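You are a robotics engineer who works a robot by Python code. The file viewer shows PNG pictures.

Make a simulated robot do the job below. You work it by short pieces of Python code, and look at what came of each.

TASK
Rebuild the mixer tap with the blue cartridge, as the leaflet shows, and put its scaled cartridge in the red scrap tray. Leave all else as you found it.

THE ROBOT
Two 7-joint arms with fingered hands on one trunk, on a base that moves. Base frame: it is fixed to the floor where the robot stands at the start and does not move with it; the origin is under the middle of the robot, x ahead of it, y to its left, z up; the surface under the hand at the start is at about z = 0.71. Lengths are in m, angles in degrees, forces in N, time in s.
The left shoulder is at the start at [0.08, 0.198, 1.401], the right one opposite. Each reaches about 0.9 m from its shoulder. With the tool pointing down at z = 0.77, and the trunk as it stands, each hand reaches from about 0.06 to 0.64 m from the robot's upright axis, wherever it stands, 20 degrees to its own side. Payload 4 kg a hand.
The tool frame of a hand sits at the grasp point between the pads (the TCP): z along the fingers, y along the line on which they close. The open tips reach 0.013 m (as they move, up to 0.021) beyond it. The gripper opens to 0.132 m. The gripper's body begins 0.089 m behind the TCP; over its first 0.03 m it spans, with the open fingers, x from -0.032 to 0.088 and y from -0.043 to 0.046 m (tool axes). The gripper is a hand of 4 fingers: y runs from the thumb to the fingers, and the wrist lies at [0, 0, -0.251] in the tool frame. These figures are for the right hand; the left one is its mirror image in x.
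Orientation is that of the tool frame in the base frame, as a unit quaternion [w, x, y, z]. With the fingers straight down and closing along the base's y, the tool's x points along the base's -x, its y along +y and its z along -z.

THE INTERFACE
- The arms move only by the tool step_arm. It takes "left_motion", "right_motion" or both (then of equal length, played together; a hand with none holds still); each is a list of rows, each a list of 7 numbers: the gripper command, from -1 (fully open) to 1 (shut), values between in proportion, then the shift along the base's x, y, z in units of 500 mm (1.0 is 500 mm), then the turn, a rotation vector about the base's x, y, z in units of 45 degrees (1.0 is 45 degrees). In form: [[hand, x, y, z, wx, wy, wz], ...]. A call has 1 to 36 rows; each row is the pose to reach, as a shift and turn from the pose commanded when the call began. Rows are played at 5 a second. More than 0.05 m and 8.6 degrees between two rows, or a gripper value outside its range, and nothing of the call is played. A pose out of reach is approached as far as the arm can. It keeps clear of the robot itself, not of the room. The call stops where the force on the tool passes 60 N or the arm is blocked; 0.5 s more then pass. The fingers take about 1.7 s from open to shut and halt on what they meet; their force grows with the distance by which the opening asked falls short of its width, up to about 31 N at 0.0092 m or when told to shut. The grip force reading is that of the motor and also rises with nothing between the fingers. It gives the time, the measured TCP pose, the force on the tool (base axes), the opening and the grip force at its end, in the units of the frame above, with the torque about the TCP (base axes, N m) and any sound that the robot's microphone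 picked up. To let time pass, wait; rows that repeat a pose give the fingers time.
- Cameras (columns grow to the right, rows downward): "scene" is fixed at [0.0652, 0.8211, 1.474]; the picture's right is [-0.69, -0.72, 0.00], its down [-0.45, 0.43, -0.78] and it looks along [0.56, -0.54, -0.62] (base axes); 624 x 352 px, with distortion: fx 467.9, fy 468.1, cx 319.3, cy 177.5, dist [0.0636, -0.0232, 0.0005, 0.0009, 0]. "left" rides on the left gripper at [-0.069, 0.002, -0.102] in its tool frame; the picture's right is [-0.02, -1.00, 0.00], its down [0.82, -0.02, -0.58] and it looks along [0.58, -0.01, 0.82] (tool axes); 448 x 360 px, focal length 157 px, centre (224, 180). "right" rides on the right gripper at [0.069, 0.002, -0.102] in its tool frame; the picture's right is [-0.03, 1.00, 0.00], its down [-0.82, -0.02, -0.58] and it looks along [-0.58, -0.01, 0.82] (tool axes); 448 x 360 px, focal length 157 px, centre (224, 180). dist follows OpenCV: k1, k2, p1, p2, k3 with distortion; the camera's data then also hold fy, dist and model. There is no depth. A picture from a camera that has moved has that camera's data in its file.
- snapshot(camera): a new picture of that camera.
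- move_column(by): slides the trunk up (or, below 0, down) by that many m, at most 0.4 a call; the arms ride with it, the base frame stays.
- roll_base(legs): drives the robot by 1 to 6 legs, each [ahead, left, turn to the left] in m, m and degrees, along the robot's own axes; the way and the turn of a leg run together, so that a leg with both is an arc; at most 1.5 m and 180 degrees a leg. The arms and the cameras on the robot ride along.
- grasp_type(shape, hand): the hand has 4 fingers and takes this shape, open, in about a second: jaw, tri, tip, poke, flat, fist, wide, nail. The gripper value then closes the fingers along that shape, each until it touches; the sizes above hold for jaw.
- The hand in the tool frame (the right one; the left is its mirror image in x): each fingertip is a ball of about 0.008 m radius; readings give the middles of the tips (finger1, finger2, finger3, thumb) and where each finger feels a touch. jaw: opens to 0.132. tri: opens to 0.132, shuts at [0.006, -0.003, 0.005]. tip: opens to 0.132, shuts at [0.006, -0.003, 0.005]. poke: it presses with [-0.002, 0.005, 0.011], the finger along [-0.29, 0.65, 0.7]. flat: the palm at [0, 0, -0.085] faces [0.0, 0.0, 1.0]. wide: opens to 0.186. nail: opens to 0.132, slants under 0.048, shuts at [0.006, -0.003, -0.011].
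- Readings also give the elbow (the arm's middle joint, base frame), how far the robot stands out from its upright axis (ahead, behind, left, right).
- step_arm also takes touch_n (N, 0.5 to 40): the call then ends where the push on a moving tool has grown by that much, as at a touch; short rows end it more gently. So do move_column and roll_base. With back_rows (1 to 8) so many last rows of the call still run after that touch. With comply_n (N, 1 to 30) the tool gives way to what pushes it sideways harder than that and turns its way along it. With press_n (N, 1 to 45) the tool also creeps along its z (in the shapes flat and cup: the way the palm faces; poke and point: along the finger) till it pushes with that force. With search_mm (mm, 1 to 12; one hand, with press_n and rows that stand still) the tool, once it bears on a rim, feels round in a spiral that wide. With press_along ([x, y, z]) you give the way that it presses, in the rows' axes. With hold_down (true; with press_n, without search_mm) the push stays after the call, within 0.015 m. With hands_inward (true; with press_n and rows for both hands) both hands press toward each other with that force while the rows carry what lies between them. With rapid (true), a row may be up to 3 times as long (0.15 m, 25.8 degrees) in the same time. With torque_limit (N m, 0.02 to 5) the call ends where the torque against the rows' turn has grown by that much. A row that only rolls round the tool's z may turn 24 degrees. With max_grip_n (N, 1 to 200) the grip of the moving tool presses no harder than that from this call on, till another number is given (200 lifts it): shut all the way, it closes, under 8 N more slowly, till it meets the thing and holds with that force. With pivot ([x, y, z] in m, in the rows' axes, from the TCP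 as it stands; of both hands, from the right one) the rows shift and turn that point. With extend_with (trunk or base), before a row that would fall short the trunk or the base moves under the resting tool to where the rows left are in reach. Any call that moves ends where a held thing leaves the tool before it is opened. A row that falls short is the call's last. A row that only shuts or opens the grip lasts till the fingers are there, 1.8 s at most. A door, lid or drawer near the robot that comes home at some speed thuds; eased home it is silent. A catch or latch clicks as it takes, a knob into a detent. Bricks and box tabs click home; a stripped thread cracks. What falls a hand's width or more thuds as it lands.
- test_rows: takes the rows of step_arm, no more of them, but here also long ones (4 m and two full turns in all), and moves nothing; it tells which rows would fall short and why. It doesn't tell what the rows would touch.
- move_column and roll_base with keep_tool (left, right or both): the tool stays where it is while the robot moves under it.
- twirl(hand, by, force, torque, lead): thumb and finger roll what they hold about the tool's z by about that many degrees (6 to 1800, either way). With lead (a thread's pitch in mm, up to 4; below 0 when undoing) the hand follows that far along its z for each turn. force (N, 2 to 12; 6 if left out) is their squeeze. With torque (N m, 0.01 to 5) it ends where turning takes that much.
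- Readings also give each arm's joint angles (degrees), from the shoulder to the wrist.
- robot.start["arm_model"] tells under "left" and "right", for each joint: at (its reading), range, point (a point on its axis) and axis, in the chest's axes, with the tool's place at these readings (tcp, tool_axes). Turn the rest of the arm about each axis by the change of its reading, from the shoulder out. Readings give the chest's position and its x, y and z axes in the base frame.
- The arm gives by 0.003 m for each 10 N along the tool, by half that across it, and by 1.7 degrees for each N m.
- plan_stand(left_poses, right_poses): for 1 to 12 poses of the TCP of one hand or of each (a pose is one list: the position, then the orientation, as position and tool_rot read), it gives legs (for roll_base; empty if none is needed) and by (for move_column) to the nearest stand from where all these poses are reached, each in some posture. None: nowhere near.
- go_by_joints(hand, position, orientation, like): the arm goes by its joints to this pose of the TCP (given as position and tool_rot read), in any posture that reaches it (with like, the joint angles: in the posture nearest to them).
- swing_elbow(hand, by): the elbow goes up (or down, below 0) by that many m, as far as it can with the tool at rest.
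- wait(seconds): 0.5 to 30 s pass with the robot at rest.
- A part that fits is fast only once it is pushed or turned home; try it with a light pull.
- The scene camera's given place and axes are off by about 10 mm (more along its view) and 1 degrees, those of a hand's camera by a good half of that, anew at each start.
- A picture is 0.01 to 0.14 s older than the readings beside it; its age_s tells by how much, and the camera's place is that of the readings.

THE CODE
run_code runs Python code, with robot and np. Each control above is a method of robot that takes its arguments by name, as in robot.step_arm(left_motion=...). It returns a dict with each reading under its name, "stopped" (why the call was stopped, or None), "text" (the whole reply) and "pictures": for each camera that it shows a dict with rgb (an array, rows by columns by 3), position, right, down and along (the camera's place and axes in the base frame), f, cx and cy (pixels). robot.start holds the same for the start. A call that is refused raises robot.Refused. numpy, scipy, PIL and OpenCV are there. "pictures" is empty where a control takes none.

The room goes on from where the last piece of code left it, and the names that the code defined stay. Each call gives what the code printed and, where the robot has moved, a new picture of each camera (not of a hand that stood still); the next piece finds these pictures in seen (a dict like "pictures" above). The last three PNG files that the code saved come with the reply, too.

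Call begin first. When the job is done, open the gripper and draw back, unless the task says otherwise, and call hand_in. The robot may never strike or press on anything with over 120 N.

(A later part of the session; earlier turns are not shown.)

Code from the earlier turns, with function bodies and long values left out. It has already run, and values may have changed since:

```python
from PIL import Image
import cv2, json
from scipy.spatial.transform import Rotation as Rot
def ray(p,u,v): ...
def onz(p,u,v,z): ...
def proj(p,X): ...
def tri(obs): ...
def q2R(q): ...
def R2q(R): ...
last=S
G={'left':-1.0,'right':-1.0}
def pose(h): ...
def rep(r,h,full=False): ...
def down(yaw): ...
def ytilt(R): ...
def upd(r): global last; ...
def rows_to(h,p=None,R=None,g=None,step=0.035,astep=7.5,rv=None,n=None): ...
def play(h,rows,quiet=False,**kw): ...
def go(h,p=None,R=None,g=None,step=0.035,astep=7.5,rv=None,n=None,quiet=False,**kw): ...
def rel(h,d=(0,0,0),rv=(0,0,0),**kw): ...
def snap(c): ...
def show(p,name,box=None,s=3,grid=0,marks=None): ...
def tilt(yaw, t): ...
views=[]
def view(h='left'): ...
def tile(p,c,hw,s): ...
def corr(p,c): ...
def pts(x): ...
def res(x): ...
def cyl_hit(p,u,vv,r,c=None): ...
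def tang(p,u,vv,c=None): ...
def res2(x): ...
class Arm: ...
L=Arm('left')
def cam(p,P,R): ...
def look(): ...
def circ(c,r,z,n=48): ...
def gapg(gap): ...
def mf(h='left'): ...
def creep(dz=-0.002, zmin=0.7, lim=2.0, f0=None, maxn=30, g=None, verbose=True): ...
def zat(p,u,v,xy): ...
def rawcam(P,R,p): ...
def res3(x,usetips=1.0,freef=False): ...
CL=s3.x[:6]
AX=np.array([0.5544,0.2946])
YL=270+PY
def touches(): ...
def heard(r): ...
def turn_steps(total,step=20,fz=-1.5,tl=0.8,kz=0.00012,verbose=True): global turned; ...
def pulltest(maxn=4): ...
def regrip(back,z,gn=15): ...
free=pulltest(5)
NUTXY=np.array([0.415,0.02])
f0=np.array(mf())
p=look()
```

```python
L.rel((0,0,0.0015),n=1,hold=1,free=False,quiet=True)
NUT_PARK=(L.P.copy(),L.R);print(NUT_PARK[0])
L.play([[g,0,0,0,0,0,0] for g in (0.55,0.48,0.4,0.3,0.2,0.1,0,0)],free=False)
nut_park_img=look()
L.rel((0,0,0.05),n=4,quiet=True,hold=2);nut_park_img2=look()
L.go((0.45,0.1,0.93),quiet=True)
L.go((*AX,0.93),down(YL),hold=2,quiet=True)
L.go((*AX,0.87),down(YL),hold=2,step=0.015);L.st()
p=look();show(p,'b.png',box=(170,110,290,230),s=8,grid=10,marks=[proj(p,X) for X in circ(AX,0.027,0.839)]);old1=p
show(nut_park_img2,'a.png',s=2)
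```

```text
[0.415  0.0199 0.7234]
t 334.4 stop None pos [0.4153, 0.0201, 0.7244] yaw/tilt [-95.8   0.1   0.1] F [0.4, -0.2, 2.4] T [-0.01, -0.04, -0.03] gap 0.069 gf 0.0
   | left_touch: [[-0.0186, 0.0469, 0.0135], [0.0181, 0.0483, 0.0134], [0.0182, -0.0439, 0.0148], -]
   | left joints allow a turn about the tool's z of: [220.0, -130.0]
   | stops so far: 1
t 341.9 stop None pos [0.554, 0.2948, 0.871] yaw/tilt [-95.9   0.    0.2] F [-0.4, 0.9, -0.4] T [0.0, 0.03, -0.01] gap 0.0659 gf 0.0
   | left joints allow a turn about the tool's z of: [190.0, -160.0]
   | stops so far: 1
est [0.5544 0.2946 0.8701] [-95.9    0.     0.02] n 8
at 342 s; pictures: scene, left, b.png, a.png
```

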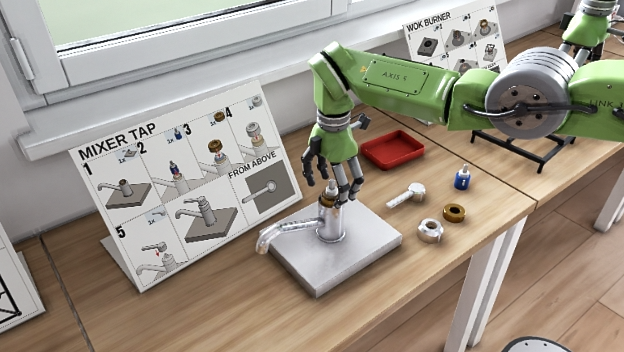

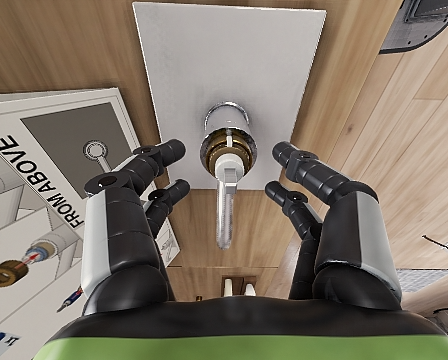

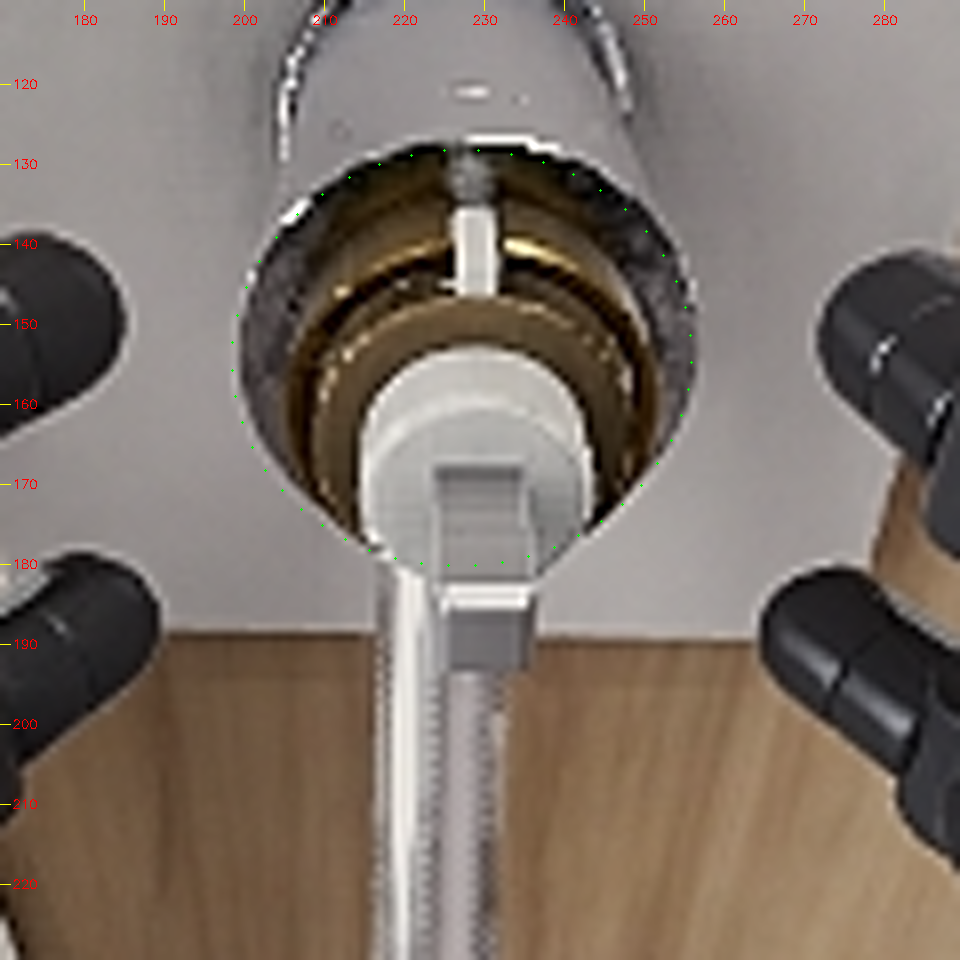

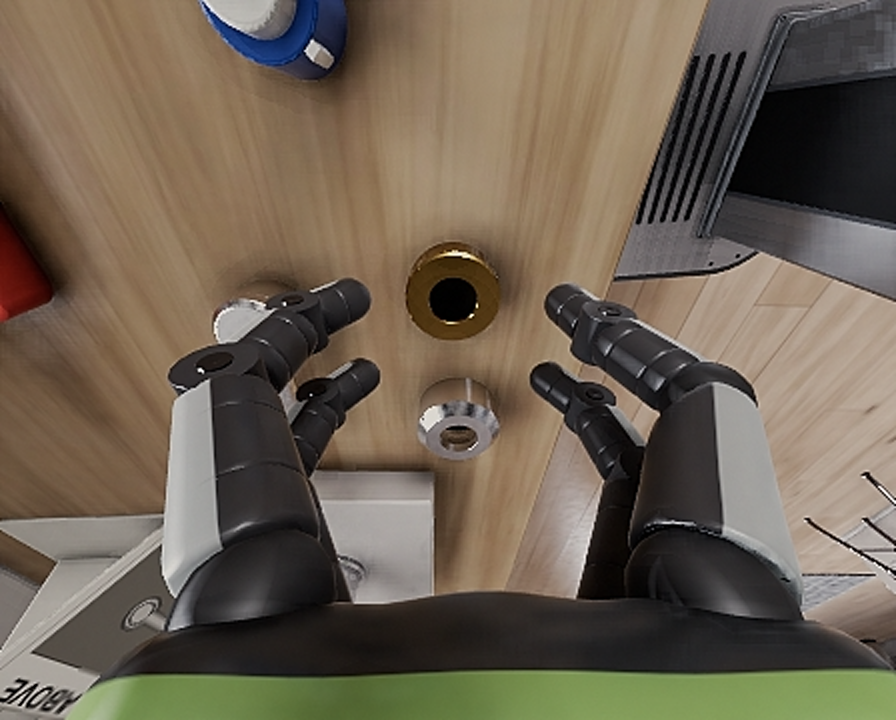

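```python
show(old1,'c.png',box=(190,120,270,200),s=12,grid=10,marks=[proj(old1,X) for X in circ(AX,0.0205,0.849)+circ(AX,0.0168,0.854)+circ(AX,0.0115,0.866)+circ(AX,0.005,0.888,12)])
L.go((*AX,0.95),hold=1,quiet=True)
ims=[]
for shp in ('tip','tri'):
    r=upd(robot.grasp_type(shape=shp,hand='left'));G['left']=-1;print(shp,r['left_fingertips'],r['left_finger_gap'])
    for g in (0.3,0.65,0.87):
        r=L.grip(g,quiet=True);print(g,r['left_fingertips'],r['left_finger_gap'])
        if g==0.65: ims.append(look()['rgb'])
Image.fromarray(np.hstack(ims)).resize((1792,720),Image.BICUBIC).save('a.png')
```

```text
tip [[-0.0172, 0.0741, 0.0054], [0.018, 0.0735, 0.0038], [0.0182, -0.0735, 0.006], [-0.0193, -0.0732, 0.0061]] 0.1286
0.3 [[-0.0185, 0.0302, 0.0049], [0.0189, 0.0302, 0.0047], [0.0177, -0.0304, 0.0055], [-0.0183, -0.0308, 0.0048]] 0.0459
0.65 [[-0.0176, 0.0184, 0.0049], [0.0184, 0.0188, 0.0056], [0.0177, -0.0183, 0.0053], [-0.018, -0.0177, 0.0048]] 0.0213
0.87 [[-0.0174, 0.0092, 0.0043], [0.0179, 0.0099, 0.0046], [0.0175, -0.0086, 0.0042], [-0.0196, -0.0098, 0.0042]] 0.0075
tri [[-0.0189, 0.0724, 0.0059], [0.0174, 0.0712, 0.0063], [0.0188, -0.0714, 0.0053], [-0.0189, -0.0728, 0.0062]] 0.1248
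0.3 [[-0.0178, 0.0281, 0.0045], [0.0184, 0.0273, 0.0054], [0.0178, -0.0264, 0.0039], [-0.0183, -0.0307, 0.0053]] 0.043
0.65 [[-0.0185, 0.0192, 0.0054], [0.0181, 0.0193, 0.0052], [0.0185, -0.0188, 0.0045], [-0.0178, -0.0205, 0.0054]] 0.023
0.87 [[-0.0174, 0.0084, 0.0033], [0.0177, 0.0068, 0.0034], [0.0182, -0.0085, 0.0024], [-0.0187, -0.0081, 0.0038]] 0.0092
at 354 s; pictures: scene, left, c.png, a.png
```

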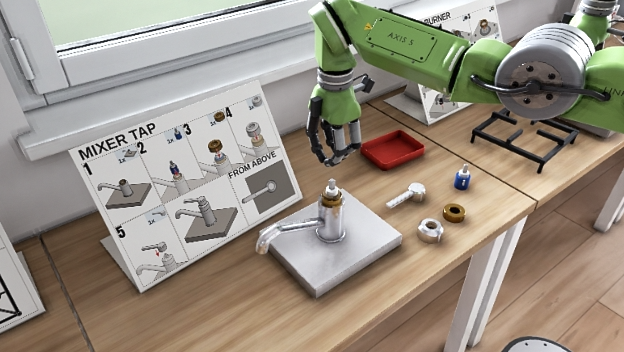

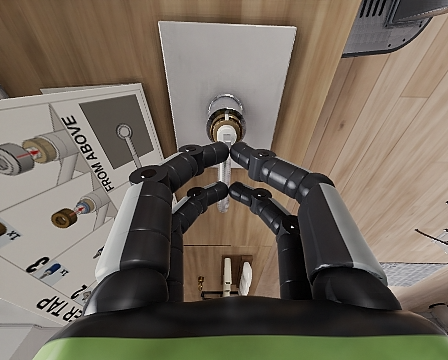

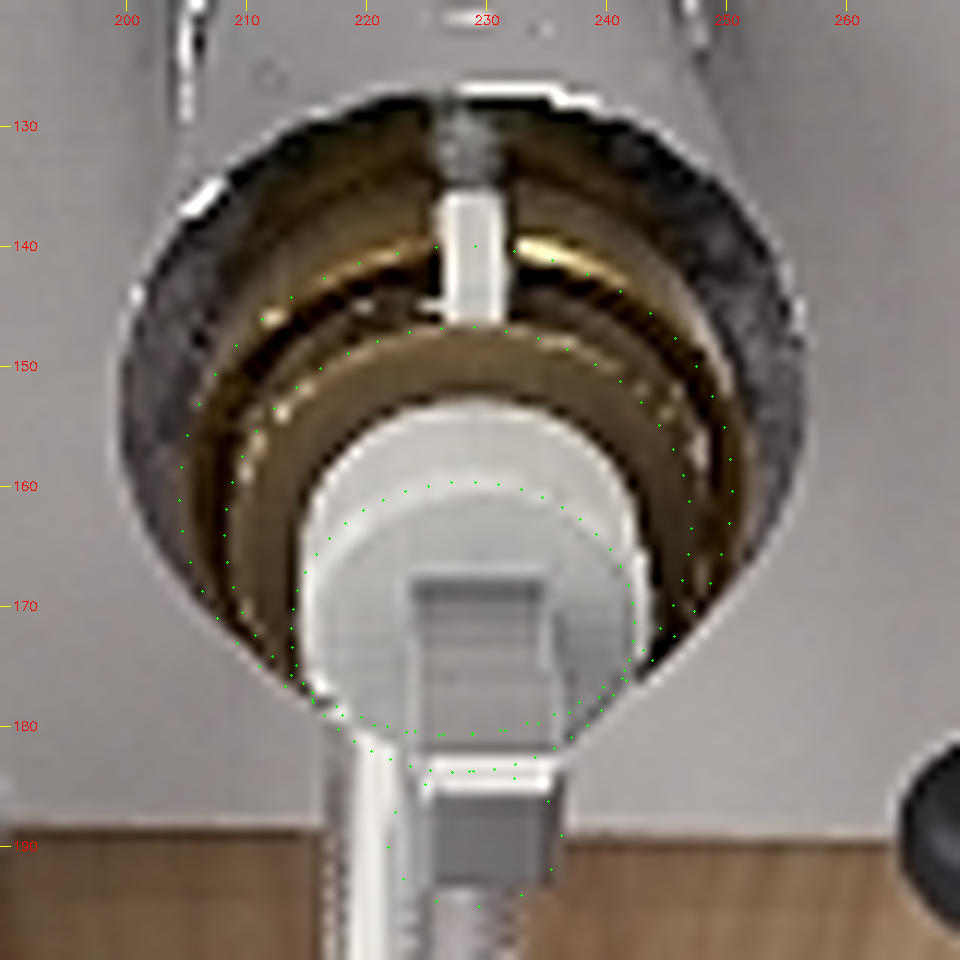

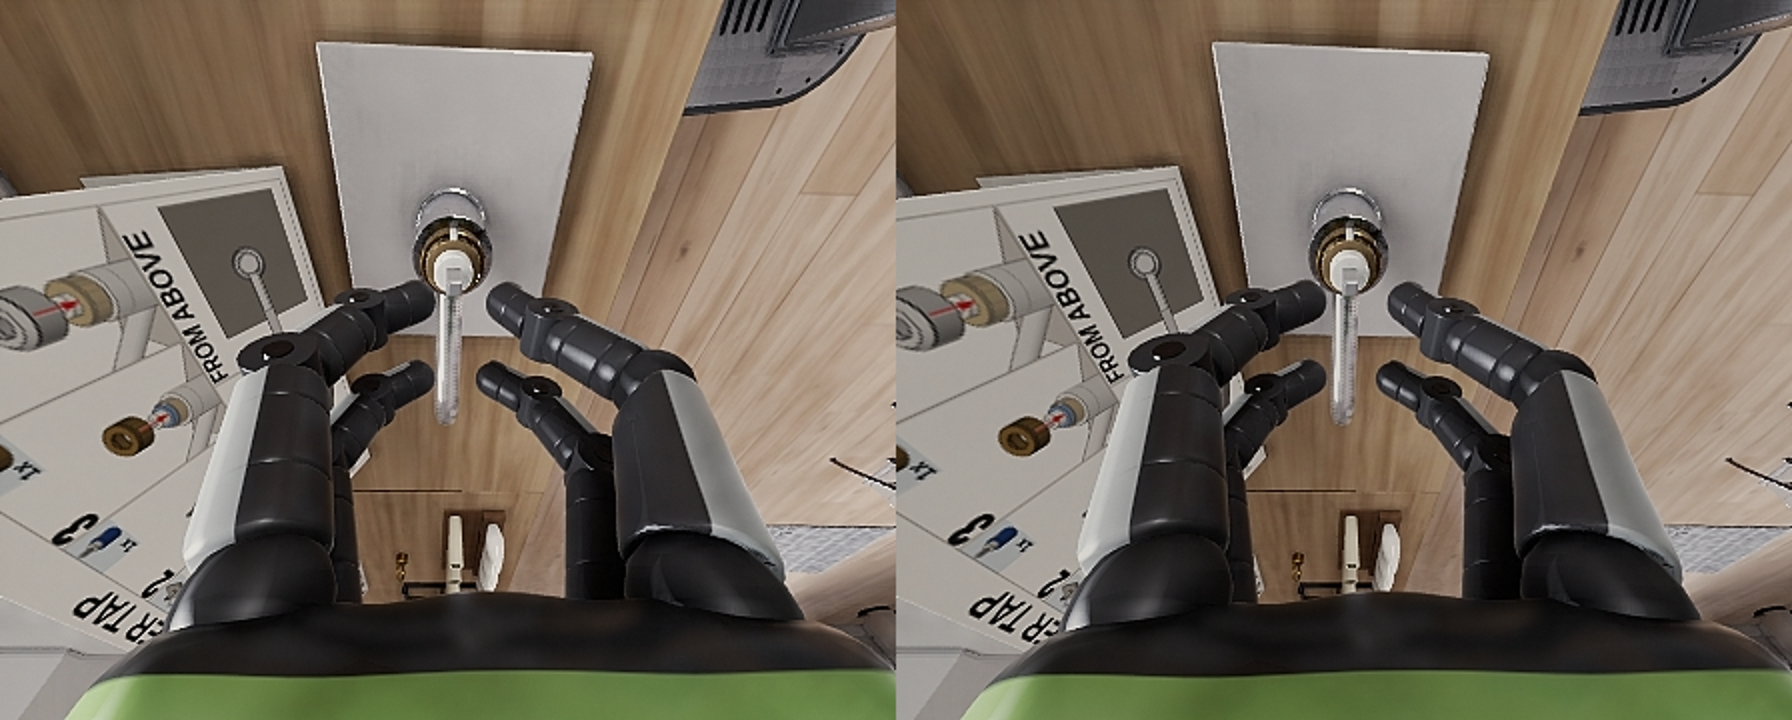

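```python
r=upd(robot.grasp_type(shape='tip',hand='left'));G['left']=-1
L.grip(0.55,quiet=True)
tx=down(YL).apply([1,0,0]);print(tx)
PIN=AX+0.018*tx[:2]
L.go((*PIN,0.91),down(YL),hold=1,quiet=True)
L.go((*PIN,0.882),down(YL),n=5,hold=2,touch_n=3);print(last['left_fingertips'])
p=look();show(p,'a.png',box=(170,90,290,210),s=7,grid=10,marks=[proj(p,X) for X in circ(AX,0.0115,0.866)])
r=L.grip(1.0,max_grip_n=20);r=L.grip(1.0,n=3);print(r['left_fingertips'],mf())
p=look();show(p,'b.png',box=(170,90,290,210),s=7,grid=10);old_g=p
```

```text
[0.1028 0.9947 0.    ]
t 360.4 stop None pos [0.5554, 0.3123, 0.8818] yaw/tilt [-95.8  -0.2   0.2] F [0.2, 0.5, -0.3] T [0.02, -0.03, -0.03] gap 0.0299 gf 0.0
   | left joints allow a turn about the tool's z of: [190.0, -160.0]
   | stops so far: 1
[[-0.0181, 0.0229, 0.0046], [0.0179, 0.0222, 0.0053], [0.0179, -0.0228, 0.0057], [-0.0187, -0.0233, 0.0048]]
t 362.3 stop None pos [0.5557, 0.3126, 0.8822] yaw/tilt [-95.9  -0.2   0.2] F [-1.5, 0.0, -0.1] T [-0.01, 0.0, 0.02] gap 0.0031 gf 10.4
   | left_touch: [[-0.0173, 0.005, 0.0056], -, -, [-0.0177, -0.0059, 0.0071]]
   | left joints allow a turn about the tool's z of: [190.0, -160.0]
   | stops so far: 1
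t 363.4 stop None pos [0.5556, 0.3127, 0.8821] yaw/tilt [-95.9  -0.2   0.2] F [-1.7, 0.0, -0.9] T [-0.01, 0.03, 0.0] gap 0.0028 gf 18.7
   | left_touch: [[-0.0176, 0.004, 0.0042], -, -, [-0.0177, -0.0061, 0.0072]]
   | left joints allow a turn about the tool's z of: [190.0, -160.0]
   | stops so far: 1
[[-0.0181, 0.01, 0.004], [0.0181, 0.0062, 0.0043], [0.0186, -0.0039, 0.0038], [-0.0183, -0.0106, 0.0048]] [-1.33, 0.16, 0.03]
at 363 s; pictures: scene, left, a.png, b.png
```

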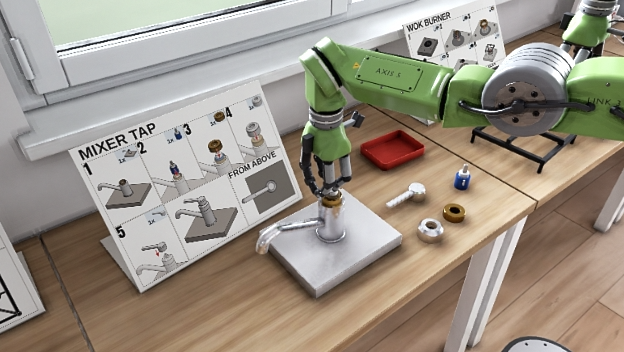

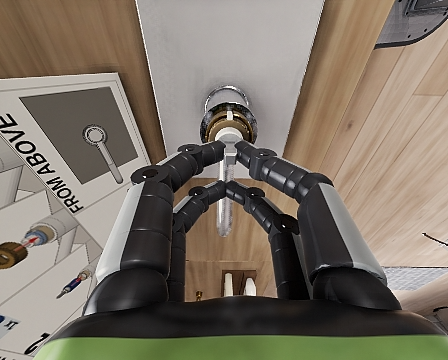

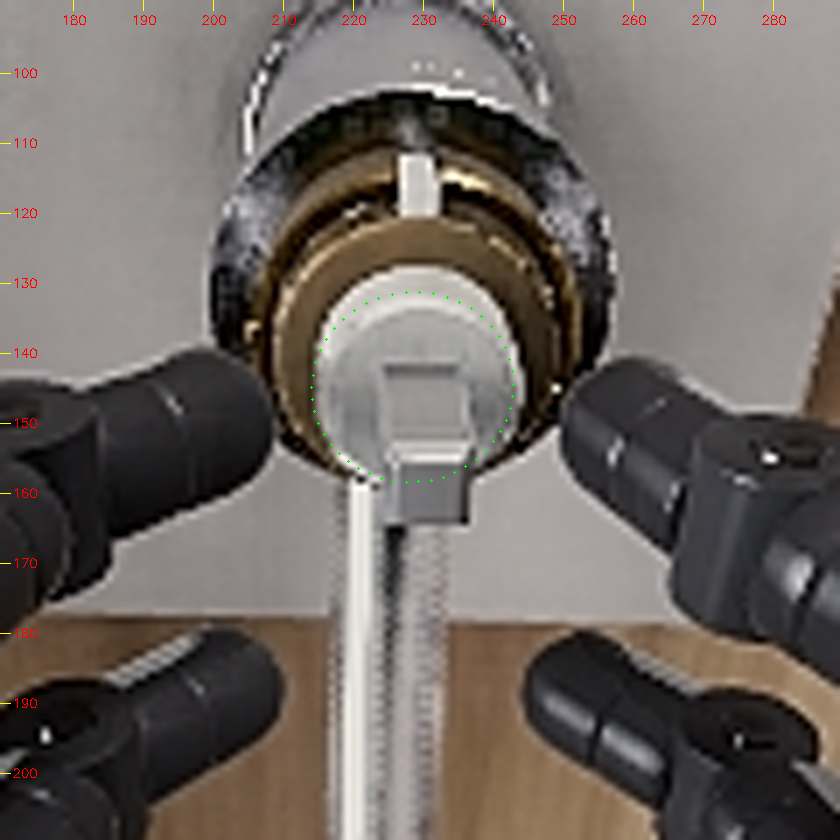

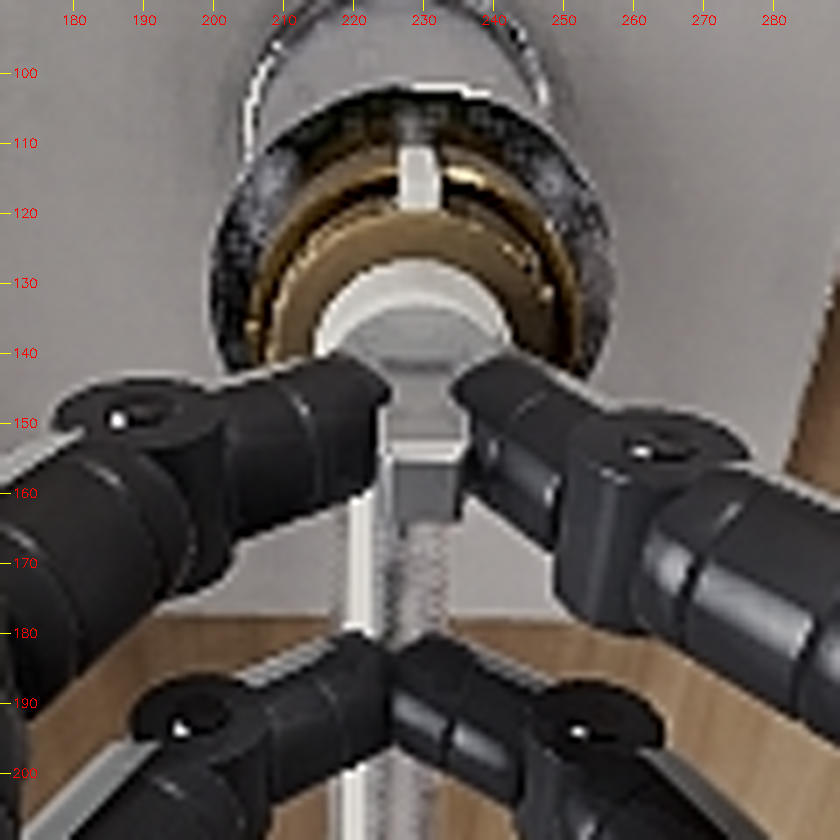

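```python
OLD_ON=(L.P.copy(),L.R);print(OLD_ON[0])
creep(dz=0.002,lim=9,maxn=5,f0=np.zeros(3))
p=look();show(p,'b.png',box=(170,90,290,210),s=7,grid=10)
```

```text
[0.5561 0.3125 0.882 ]
0.884 [0.5566, 0.3128, 0.8842] [-1.3   0.32 -0.25] [-0.03, 0.05, -0.07] 0.0028 [] 
0.886 [0.5566, 0.3125, 0.8857] [-1.45 -0.53 -0.92] [0.0, 0.05, -0.01] 0.0028 [] 
0.888 [0.5563, 0.314, 0.8883] [-1.25  0.08 -0.95] [0.0, 0.05, -0.02] 0.0027 [] 
0.89 [0.5559, 0.3122, 0.8898] [-0.65  0.   -0.87] [0.05, 0.06, -0.03] 0.0027 [] 
0.892 [0.5569, 0.3127, 0.8924] [-0.87  0.18 -0.54] [0.01, 0.08, -0.02] 0.0027 []
at 367 s; pictures: scene, left, b.png
```

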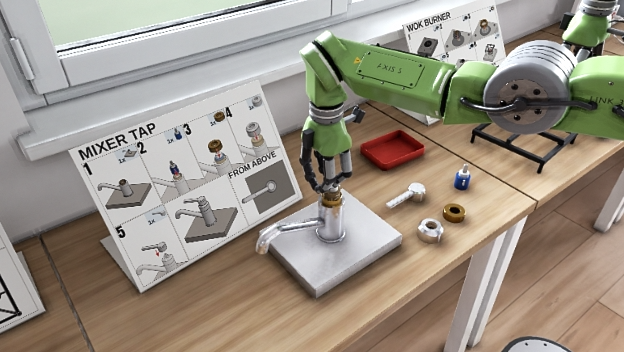

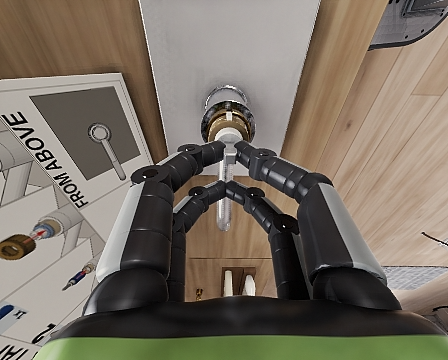

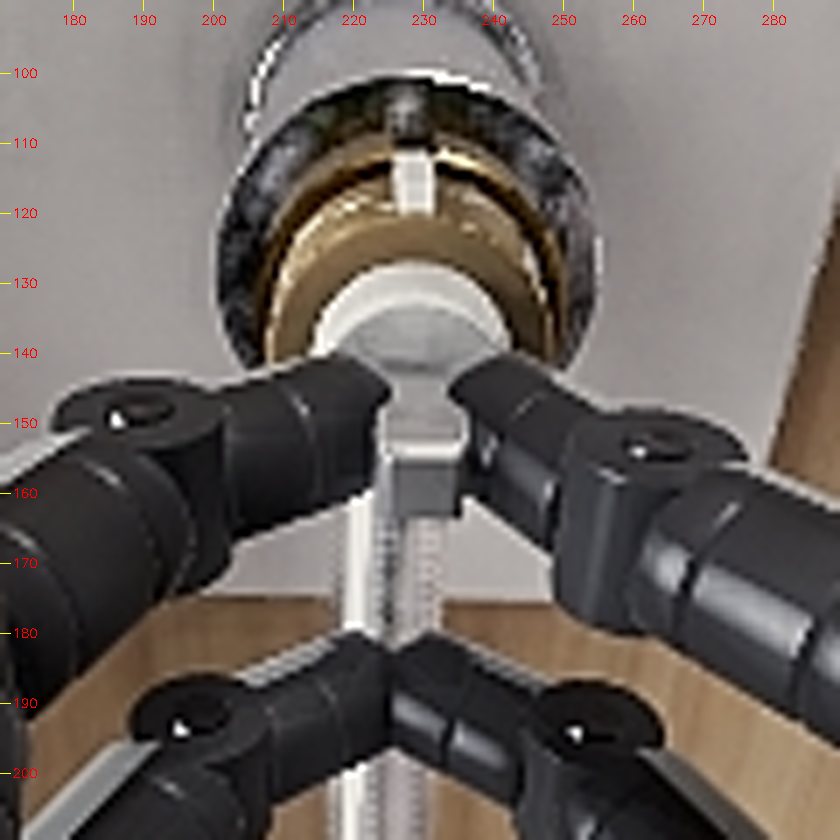

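```python
r=L.rel((0,0,0.03),n=10,free=False,touch_n=4,quiet=True);print(r['stopped'],r['left_contact_force'])
r=L.rel((0,0,0.03),n=6,hold=2,touch_n=4);print(mf())
p=look();show(p,'b.png',box=(170,70,290,190),s=7,grid=10)
show(snap('scene'),'c.png',box=(290,110,380,230),s=8,grid=10)
va=corr(views[0],CL);vb=corr(views[1],CL)
A=np.hstack([cv2.resize(np.ascontiguousarray(views[0]['rgb'][110:210,0:120]),None,fx=6,fy=6,interpolation=cv2.INTER_CUBIC),cv2.resize(np.ascontiguousarray(views[1]['rgb'][180:280,180:300]),None,fx=6,fy=6,interpolation=cv2.INTER_CUBIC)])
Image.fromarray(A).save('a.png')
```

```text
None [-0.7, -0.1, -0.9]
t 371.4 stop None pos [0.5564, 0.3128, 0.954] yaw/tilt [-95.8   0.    0. ] F [0.5, -0.4, -0.7] T [0.02, -0.03, -0.02] gap 0.0027 gf 19.8
   | left_touch: [[-0.0179, 0.004, 0.0041], -, -, [-0.0189, -0.0057, 0.0052]]
   | left joints allow a turn about the tool's z of: [210.0, -150.0]
   | stops so far: 1
[0.08, -0.06, -0.54]
at 371 s; pictures: scene, left, b.png, c.png, a.png
```

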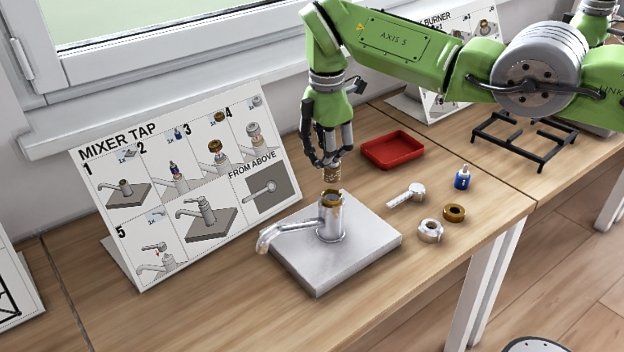

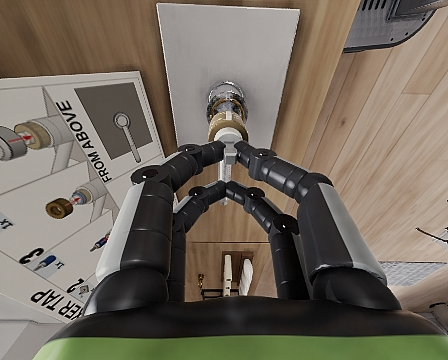

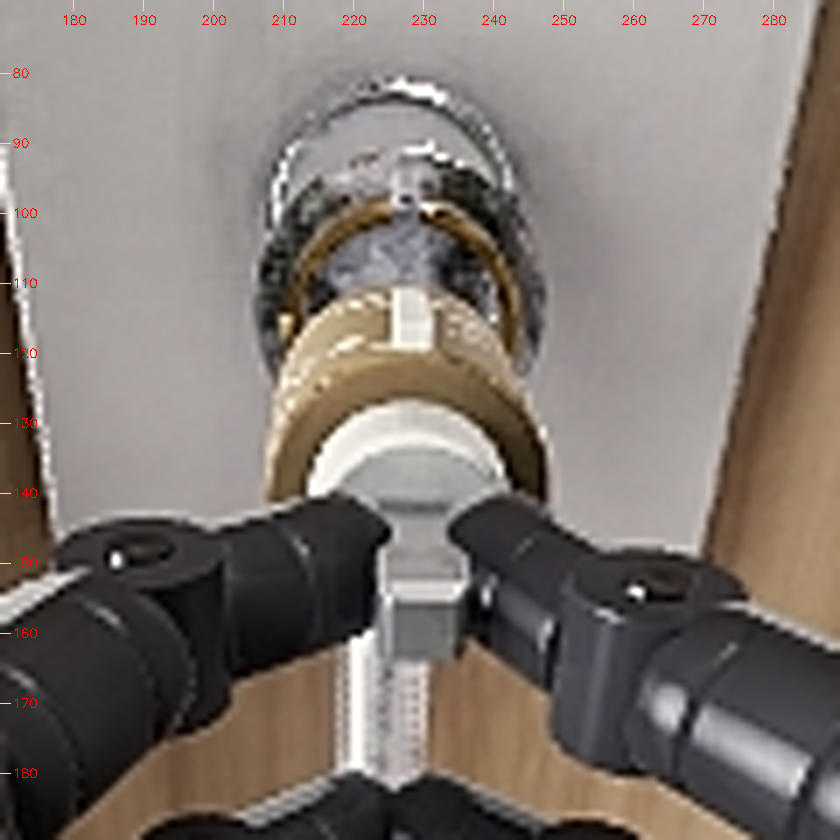

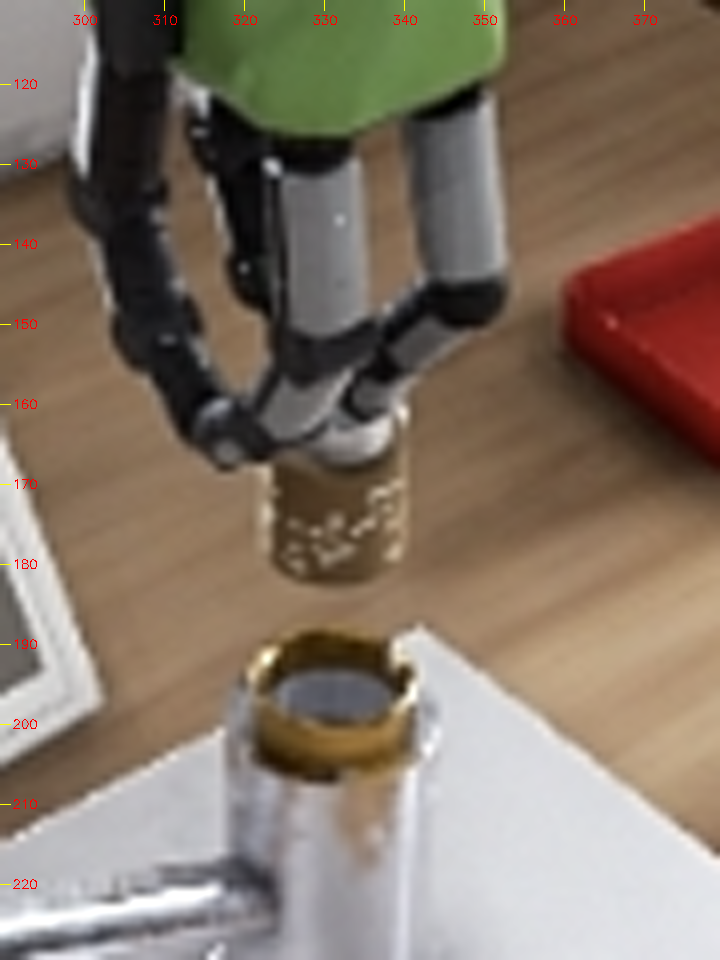

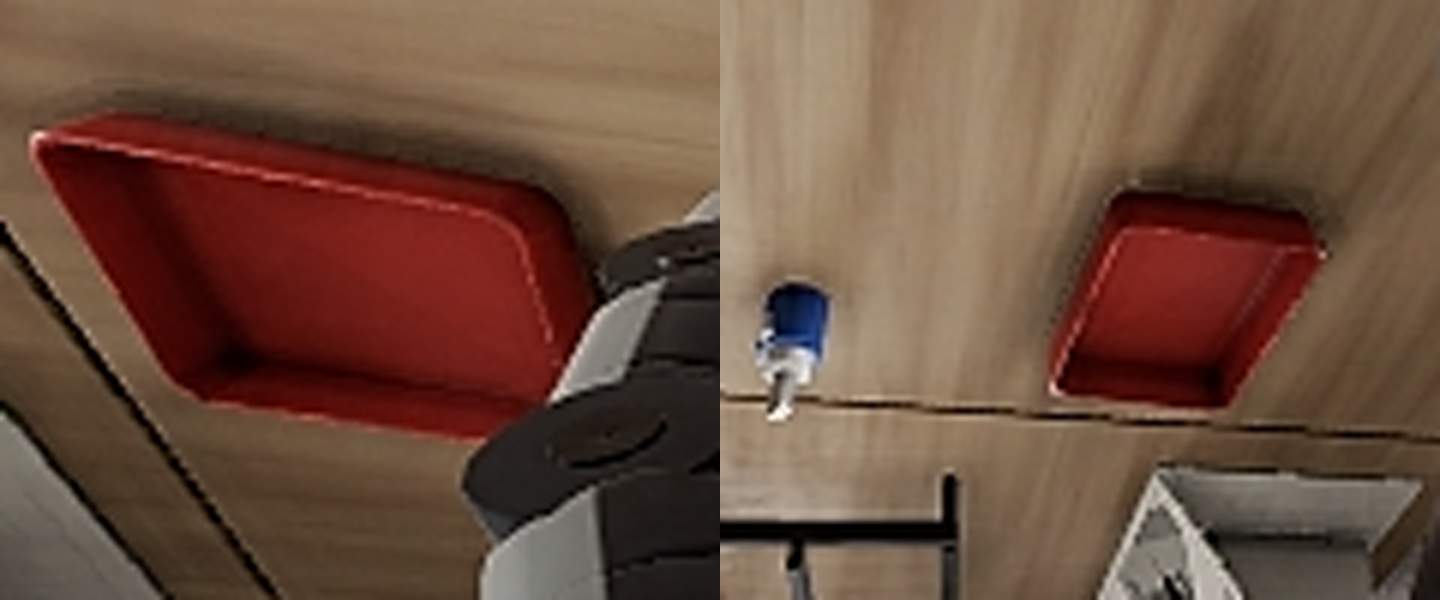

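```python
print(tri([(va,5,133),(vb,235,245)]),tri([(va,87,146),(vb,247,217)]),tri([(va,29,176),(vb,265,248)]))
for uv in [(247,217),(281,221),(265,248),(235,245)]: print(onz(vb,*uv,0.735))
print('blue',onz(vb,193,232,0.71))
print(last['chest position'],last['right_position'],last['trunk travel left (down, up)'])
for yaw in (YL,340,360):
  for tl in (0,10,20):
    c=np.array([0.665,-0.03,0.778])
    Rt=Rot.from_rotvec(np.array([-0.38,-0.92,0])*tl,degrees=True)*down(yaw)
    P=c+Rt.apply([0.018,0,0])
    rv=(Rt*L.R.inv()).as_rotvec(degrees=True)
    rows=[[1,*((np.array([0.56,0.1,0.9])-L.P)/0.5),*(rv/45)],[1,*((P-L.P)/0.5),*(rv/45)]]
    print(yaw,tl,robot.test_rows(left_motion=[[float(x) for x in r] for r in rows])['text'].split('\n')[0])
```

```text
(array([ 0.6078, -0.1165,  0.7431]), [array([ 0.6, -0.5]), array([0.2, 0.3])]) (array([0.6326, 0.0226, 0.742 ]), [array([-0.1,  0.1]), array([-0. , -0.1])]) (array([ 0.7236, -0.1737,  0.7191]), [array([ 0.4, -0.3]), array([0.1, 0.3])])
[0.6345 0.0144 0.735 ]
[ 0.7375 -0.0023  0.735 ]
[ 0.7146 -0.1455  0.735 ]
[ 0.6084 -0.1275  0.735 ]
blue [ 0.4651 -0.0911  0.71  ]
[0.0018, 0.0003, 1.3733] [0.3532, -0.2257, 0.9937] [-0.784, 0.056]
264.1 0 left hand would fall short: row 2 (row 2: the arm is stretched; short by 0.071 m and 0.0 degrees; the last pose is in reach with the trunk moved by -0.2 m; with extend_with the robot looks for a place from which the rows are in reach)
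264.1 10 left hand would fall short: row 2 (row 2: the arm is stretched; short by 0.033 m and 0.0 degrees; the last pose is in reach with the trunk moved by -0.2 m; with extend_with the robot looks for a place from which the rows are in reach)
264.1 20 every row is in reach
340 0 left hand would fall short: row 2 (row 2: the arm is stretched; short by 0.06 m and 0.0 degrees; the last pose is in reach with the trunk moved by -0.15 m; with extend_with the robot looks for a place from which the rows are in reach)
340 10 left hand would fall short: row 2 (row 2: the arm is stretched; short by 0.022 m and 0.0 degrees; the last pose is in reach with the trunk moved by -0.15 m; with extend_with the robot looks for a place from which the rows are in reach)
340 20 every row is in reach
360 0 left hand would fall short: row 2 (row 2: the arm is stretched; short by 0.061 m and 0.0 degrees; the last pose is in reach with the trunk moved by -0.15 m; with extend_with the robot looks for a place from which the rows are in reach)
360 10 left hand would fall short: row 2 (row 2: the arm is stretched; short by 0.02 m and 0.0 degrees; the last pose is in reach with the trunk moved by -0.15 m; with extend_with the robot looks for a place from which the rows are in reach)
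360 20 every row is in reach
at 371 s; pictures: scene
```

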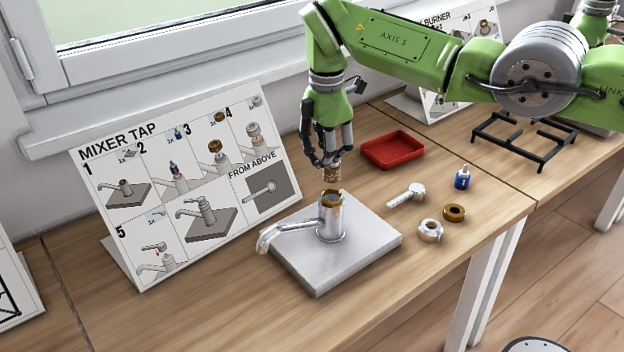

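```python
L.go((0.55,0.10,0.90),rv=(0,0,76),step=0.025,quiet=True)
r=upd(robot.move_column(by=-0.16,keep_tool='left'));rep(r,'left');print(r['right_position'],r['right_contact_force'],r['left_elbow'],r['right_elbow'],r['chest position']);L.reset()
TR=np.array([0.667,-0.04,0])+down(340).apply([0.018,0,0])
t1=L.test((*TR[:2],0.86),down(340));print(t1)
t2=L.test((*TR[:2],0.775),down(340));print(t2)
if t1.startswith('every'): L.go((*TR[:2],0.86),down(340),step=0.025,hold=2)
```

```text
t 380.5 stop None pos [0.5497, 0.1006, 0.9004] yaw/tilt [-19.7   0.2  -0.2] F [0.2, 0.4, -1.0] T [0.0, 0.0, 0.03] gap 0.0027 gf 20.5
   | left_touch: [[-0.0182, 0.0048, 0.0043], -, -, [-0.0189, -0.0046, 0.0055]]
   | stops so far: 1
[0.352, -0.2275, 0.8346] [-0.6, -0.1, 0.2] [0.2491, 0.1607, 1.1129] [0.0644, -0.1954, 0.9891] [0.0018, -0.0015, 1.2254]
every row is in reach
left fingertips at the last pose, as now bent (base frame): [[0.671, -0.031, 0.855], [0.636, -0.022, 0.855], [0.633, -0.03, 0.855], [0.665, -0.049, 0.854]]
every row is in reach
left fingertips at the last pose, as now bent (base frame): [[0.671, -0.031, 0.77], [0.636, -0.022, 0.77], [0.633, -0.03, 0.77], [0.665, -0.049, 0.769]]
t 382.6 stop None pos [0.6502, -0.034, 0.8592] yaw/tilt [-20.4   0.    0.1] F [-0.2, -0.5, -0.6] T [0.01, -0.02, 0.03] gap 0.0026 gf 19.7
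   | left_touch: [[-0.018, 0.0049, 0.0044], -, -, [-0.0191, -0.0038, 0.0048]]
   | left joints allow a turn about the tool's z of: [300.0, -40.0]
   | stops so far: 1
at 383 s; pictures: scene, right, left
```

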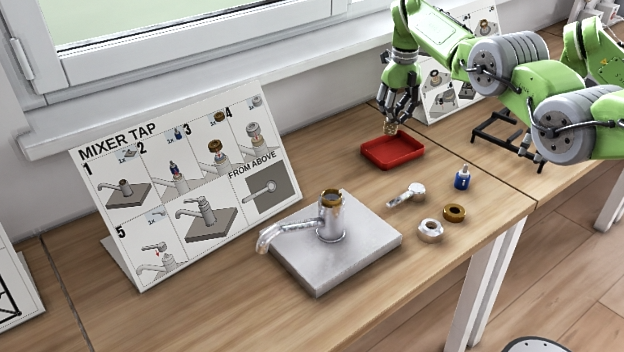

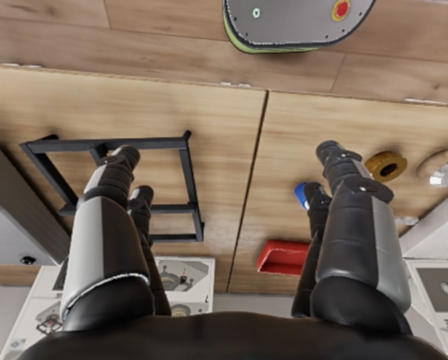

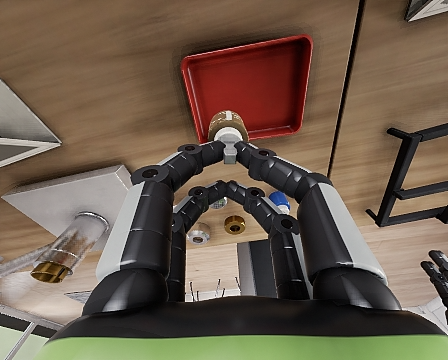

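```python
p=look()
C=[onz(p,*uv,0.738) for uv in [(179,57),(313,33),(302,134),(199,146)]];print(C,np.mean(C,0))
tc=np.mean(C,0)[:2]
tgt=np.array([0.67,-0.05])
TR=tgt+down(340).apply([0.018,0,0])[:2]
print(L.test((*TR,0.77),down(340)))
L.go((*TR,0.83),down(340),step=0.02,quiet=True)
L.go((*TR,0.79),down(340),step=0.01,hold=2,touch_n=3);f0=np.array(mf());print(f0)
p=look();show(p,'a.png',s=2)
```

```text
[array([ 0.7417, -0.0092,  0.738 ]), array([ 0.7141, -0.1523,  0.738 ]), array([ 0.6054, -0.1359,  0.738 ]), array([0.6371, 0.013 , 0.738 ])] [ 0.6746 -0.0711  0.738 ]
every row is in reach
left fingertips at the last pose, as now bent (base frame): [[0.674, -0.041, 0.765], [0.639, -0.032, 0.765], [0.636, -0.04, 0.765], [0.668, -0.059, 0.764]]
t 385.8 stop None pos [0.6541, -0.0441, 0.7894] yaw/tilt [-19.8  -0.2   0.3] F [0.2, 0.1, -0.5] T [0.02, 0.02, 0.0] gap 0.0026 gf 19.6
   | left_touch: [[-0.0182, 0.0045, 0.0038], -, -, [-0.0186, -0.0041, 0.0053]]
   | left joints allow a turn about the tool's z of: [300.0, -50.0]
   | stops so far: 1
[ 0.13 -0.17 -0.57]
at 386 s; pictures: scene, left, a.png
```

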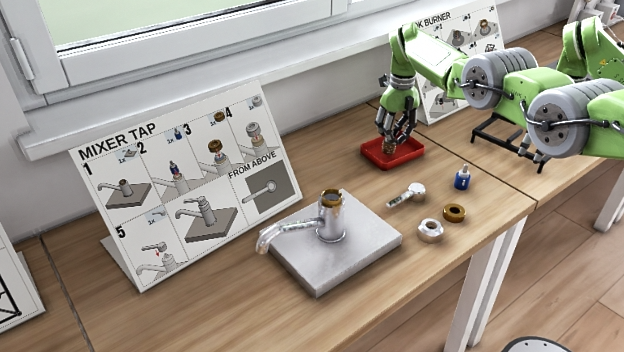

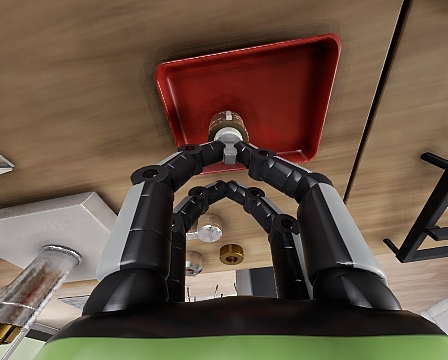

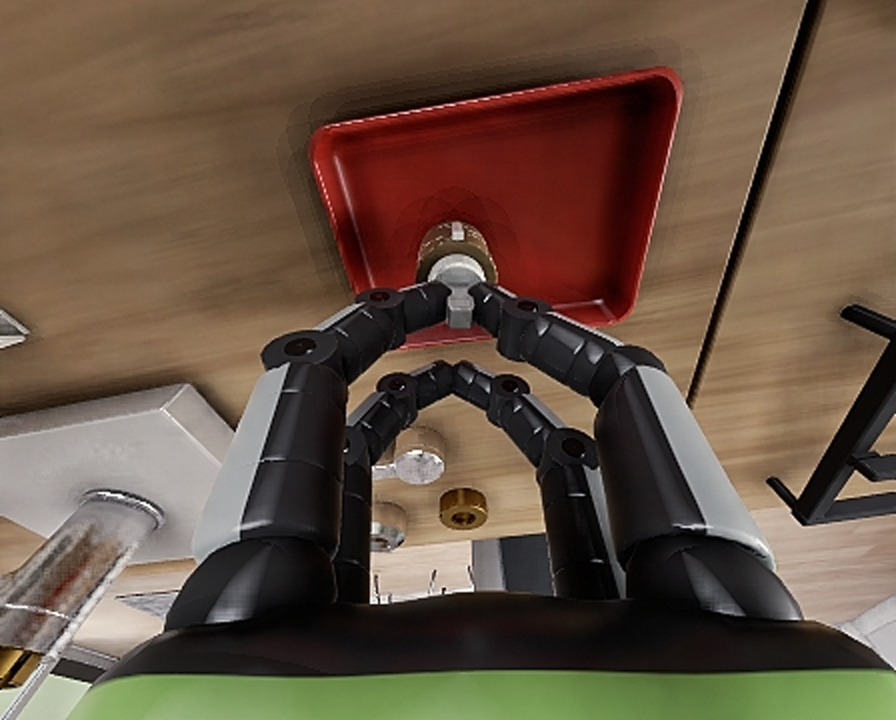

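```python
creep(dz=-0.0015,zmin=0.762,f0=f0,lim=1.2)
if mf()[2]-f0[2]>1.0:
    L.rel((0,0,0.0004),n=1,free=False,quiet=True)
    L.play([[g,0,0,0,0,0,0] for g in (0.9,0.85,0.8,0.7,0.6,0.5,0.5)],free=False)
    L.rel((0,0,0.06),n=5,hold=2)
    p=look();show(p,'a.png',s=2)
show(snap('scene'),'c.png',box=(340,90,480,210),s=7,grid=10)
```

```text
0.7884 [0.6534, -0.044, 0.7885] [ 0.41 -0.02 -0.61] [0.01, 0.0, 0.01] 0.0026 [] 
0.7869 [0.6532, -0.0453, 0.7867] [ 0.02  0.25 -0.74] [0.0, 0.01, -0.01] 0.0026 [] 
0.7854 [0.6546, -0.0434, 0.7862] [-0.07  0.27 -0.7 ] [0.02, 0.02, 0.03] 0.0026 [] 
0.7839 [0.654, -0.0448, 0.7845] [-0.23 -0.09 -0.64] [0.02, -0.02, 0.01] 0.0026 [] 
0.7824 [0.6535, -0.0454, 0.7826] [-0.17  0.08 -0.88] [-0.01, 0.04, -0.02] 0.0026 [] 
0.7809 [0.6528, -0.0447, 0.7805] [-0.05 -0.01 -0.6 ] [0.01, 0.02, 0.0] 0.0026 [] 
0.7794 [0.6523, -0.0444, 0.7788] [ 0.03 -0.11 -0.58] [0.0, -0.02, 0.02] 0.0026 [] 
0.7779 [0.653, -0.0441, 0.7782] [ 0.14  0.08 -0.55] [0.0, -0.02, 0.0] 0.0026 [] 
0.7764 [0.6532, -0.043, 0.776] [ 0.21  0.31 -0.56] [-0.03, 0.04, 0.0] 0.0026 [] 
0.7749 [0.6532, -0.0455, 0.7758] [ 0.    0.03 -0.34] [0.01, 0.0, -0.01] 0.0026 [] 
0.7734 [0.6542, -0.0442, 0.7748] [-0.42 -0.02  0.12] [-0.01, -0.02, 0.02] 0.0027 [] 
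0.7719 [0.6543, -0.0445, 0.7745] [0.2  0.82 3.59] [-0.08, -0.04, 0.01] 0.0028 [] 
t 397.9 stop None pos [0.6535, -0.0452, 0.7724] yaw/tilt [-19.7  -0.1   0.2] F [-0.5, -0.1, 0.0] T [0.0, 0.05, 0.01] gap 0.0332 gf 0.1
   | left joints allow a turn about the tool's z of: [300.0, -50.0]
   | stops so far: 1
t 399.4 stop None pos [0.6526, -0.0431, 0.8325] yaw/tilt [-19.7   0.    0.2] F [0.4, -0.9, -0.4] T [0.02, 0.0, 0.02] gap 0.0332 gf 0.0
   | left joints allow a turn about the tool's z of: [300.0, -40.0]
   | stops so far: 1
at 399 s; pictures: scene, left, a.png, c.png
```

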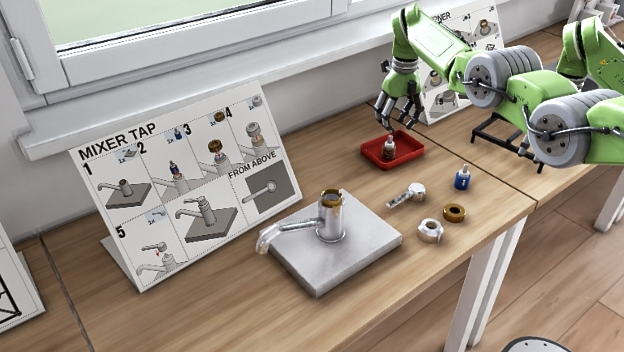

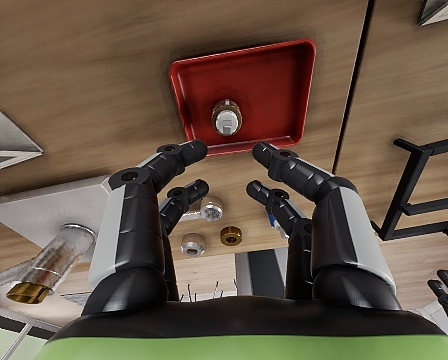

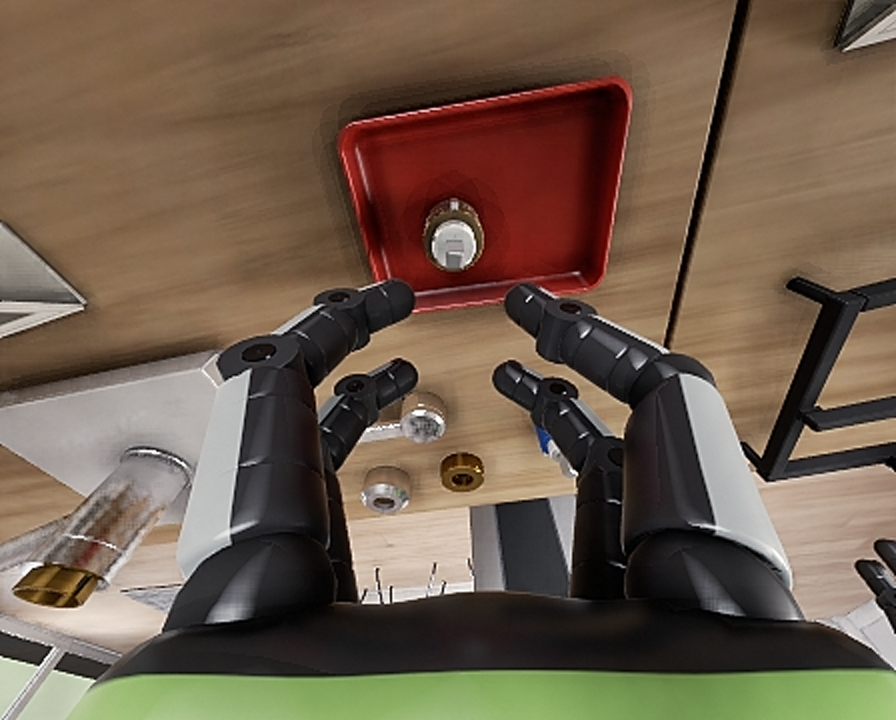

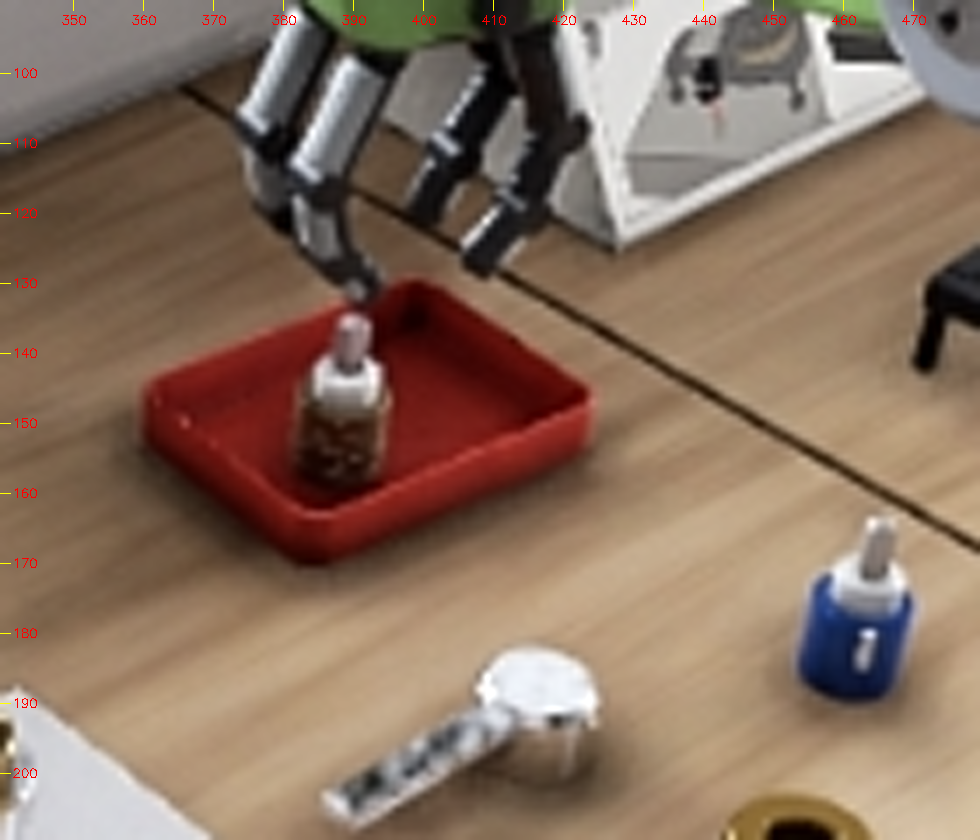

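```python
L.go((0.55,-0.04,0.87),quiet=True)
r=upd(robot.move_column(by=0.14,keep_tool='left'));print(r['stopped'],r['right_position'],r['chest position']);L.reset()
r=upd(robot.grasp_type(shape='jaw',hand='left'));G['left']=-1
L.grip(0.1,quiet=True)
BL=np.array([0.465,-0.09])
print(L.test((*BL,0.85),rv=(0,0,-215),astep=8))
L.go((*BL,0.85),rv=(0,0,-215),astep=8,hold=1)
L.go((*BL,0.82),down(125),hold=2,quiet=True)
L.go((*BL,0.80),down(125),hold=2,quiet=True)
L.go((*BL,0.795),down(125),hold=2);L.st()
b1=look();show(b1,'a.png',box=(170,90,290,210),s=8,grid=10,marks=[proj(b1,X) for X in circ(BL,0.0168,0.743)+circ(BL,0.0115,0.756)])
```

```text
None [0.3531, -0.2276, 0.9084] [0.0022, -0.0018, 1.2545]
every row is in reach
left fingertips at the last pose, as now bent (base frame): [[0.426, -0.096, 0.845], [0.447, -0.126, 0.845], [0.507, -0.084, 0.844], [0.486, -0.053, 0.845]]
t 413.6 stop None pos [0.4666, -0.0894, 0.8494] yaw/tilt [125.2  -0.3   0. ] F [-0.3, -0.5, -0.7] T [0.03, -0.01, -0.01] gap 0.0591 gf 0.1
   | left joints allow a turn about the tool's z of: [130.0, -240.0]
   | stops so far: 1
t 415.8 stop None pos [0.4647, -0.0901, 0.7946] yaw/tilt [124.6   0.2   0.3] F [0.2, -0.5, 0.7] T [0.01, 0.03, 0.02] gap 0.0591 gf 0.1
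   | left joints allow a turn about the tool's z of: [120.0, -240.0]
   | stops so far: 1
est [ 0.4649 -0.09    0.7949] [124.91   0.03   0.06] n 5
at 416 s; pictures: scene, right, left, a.png
```

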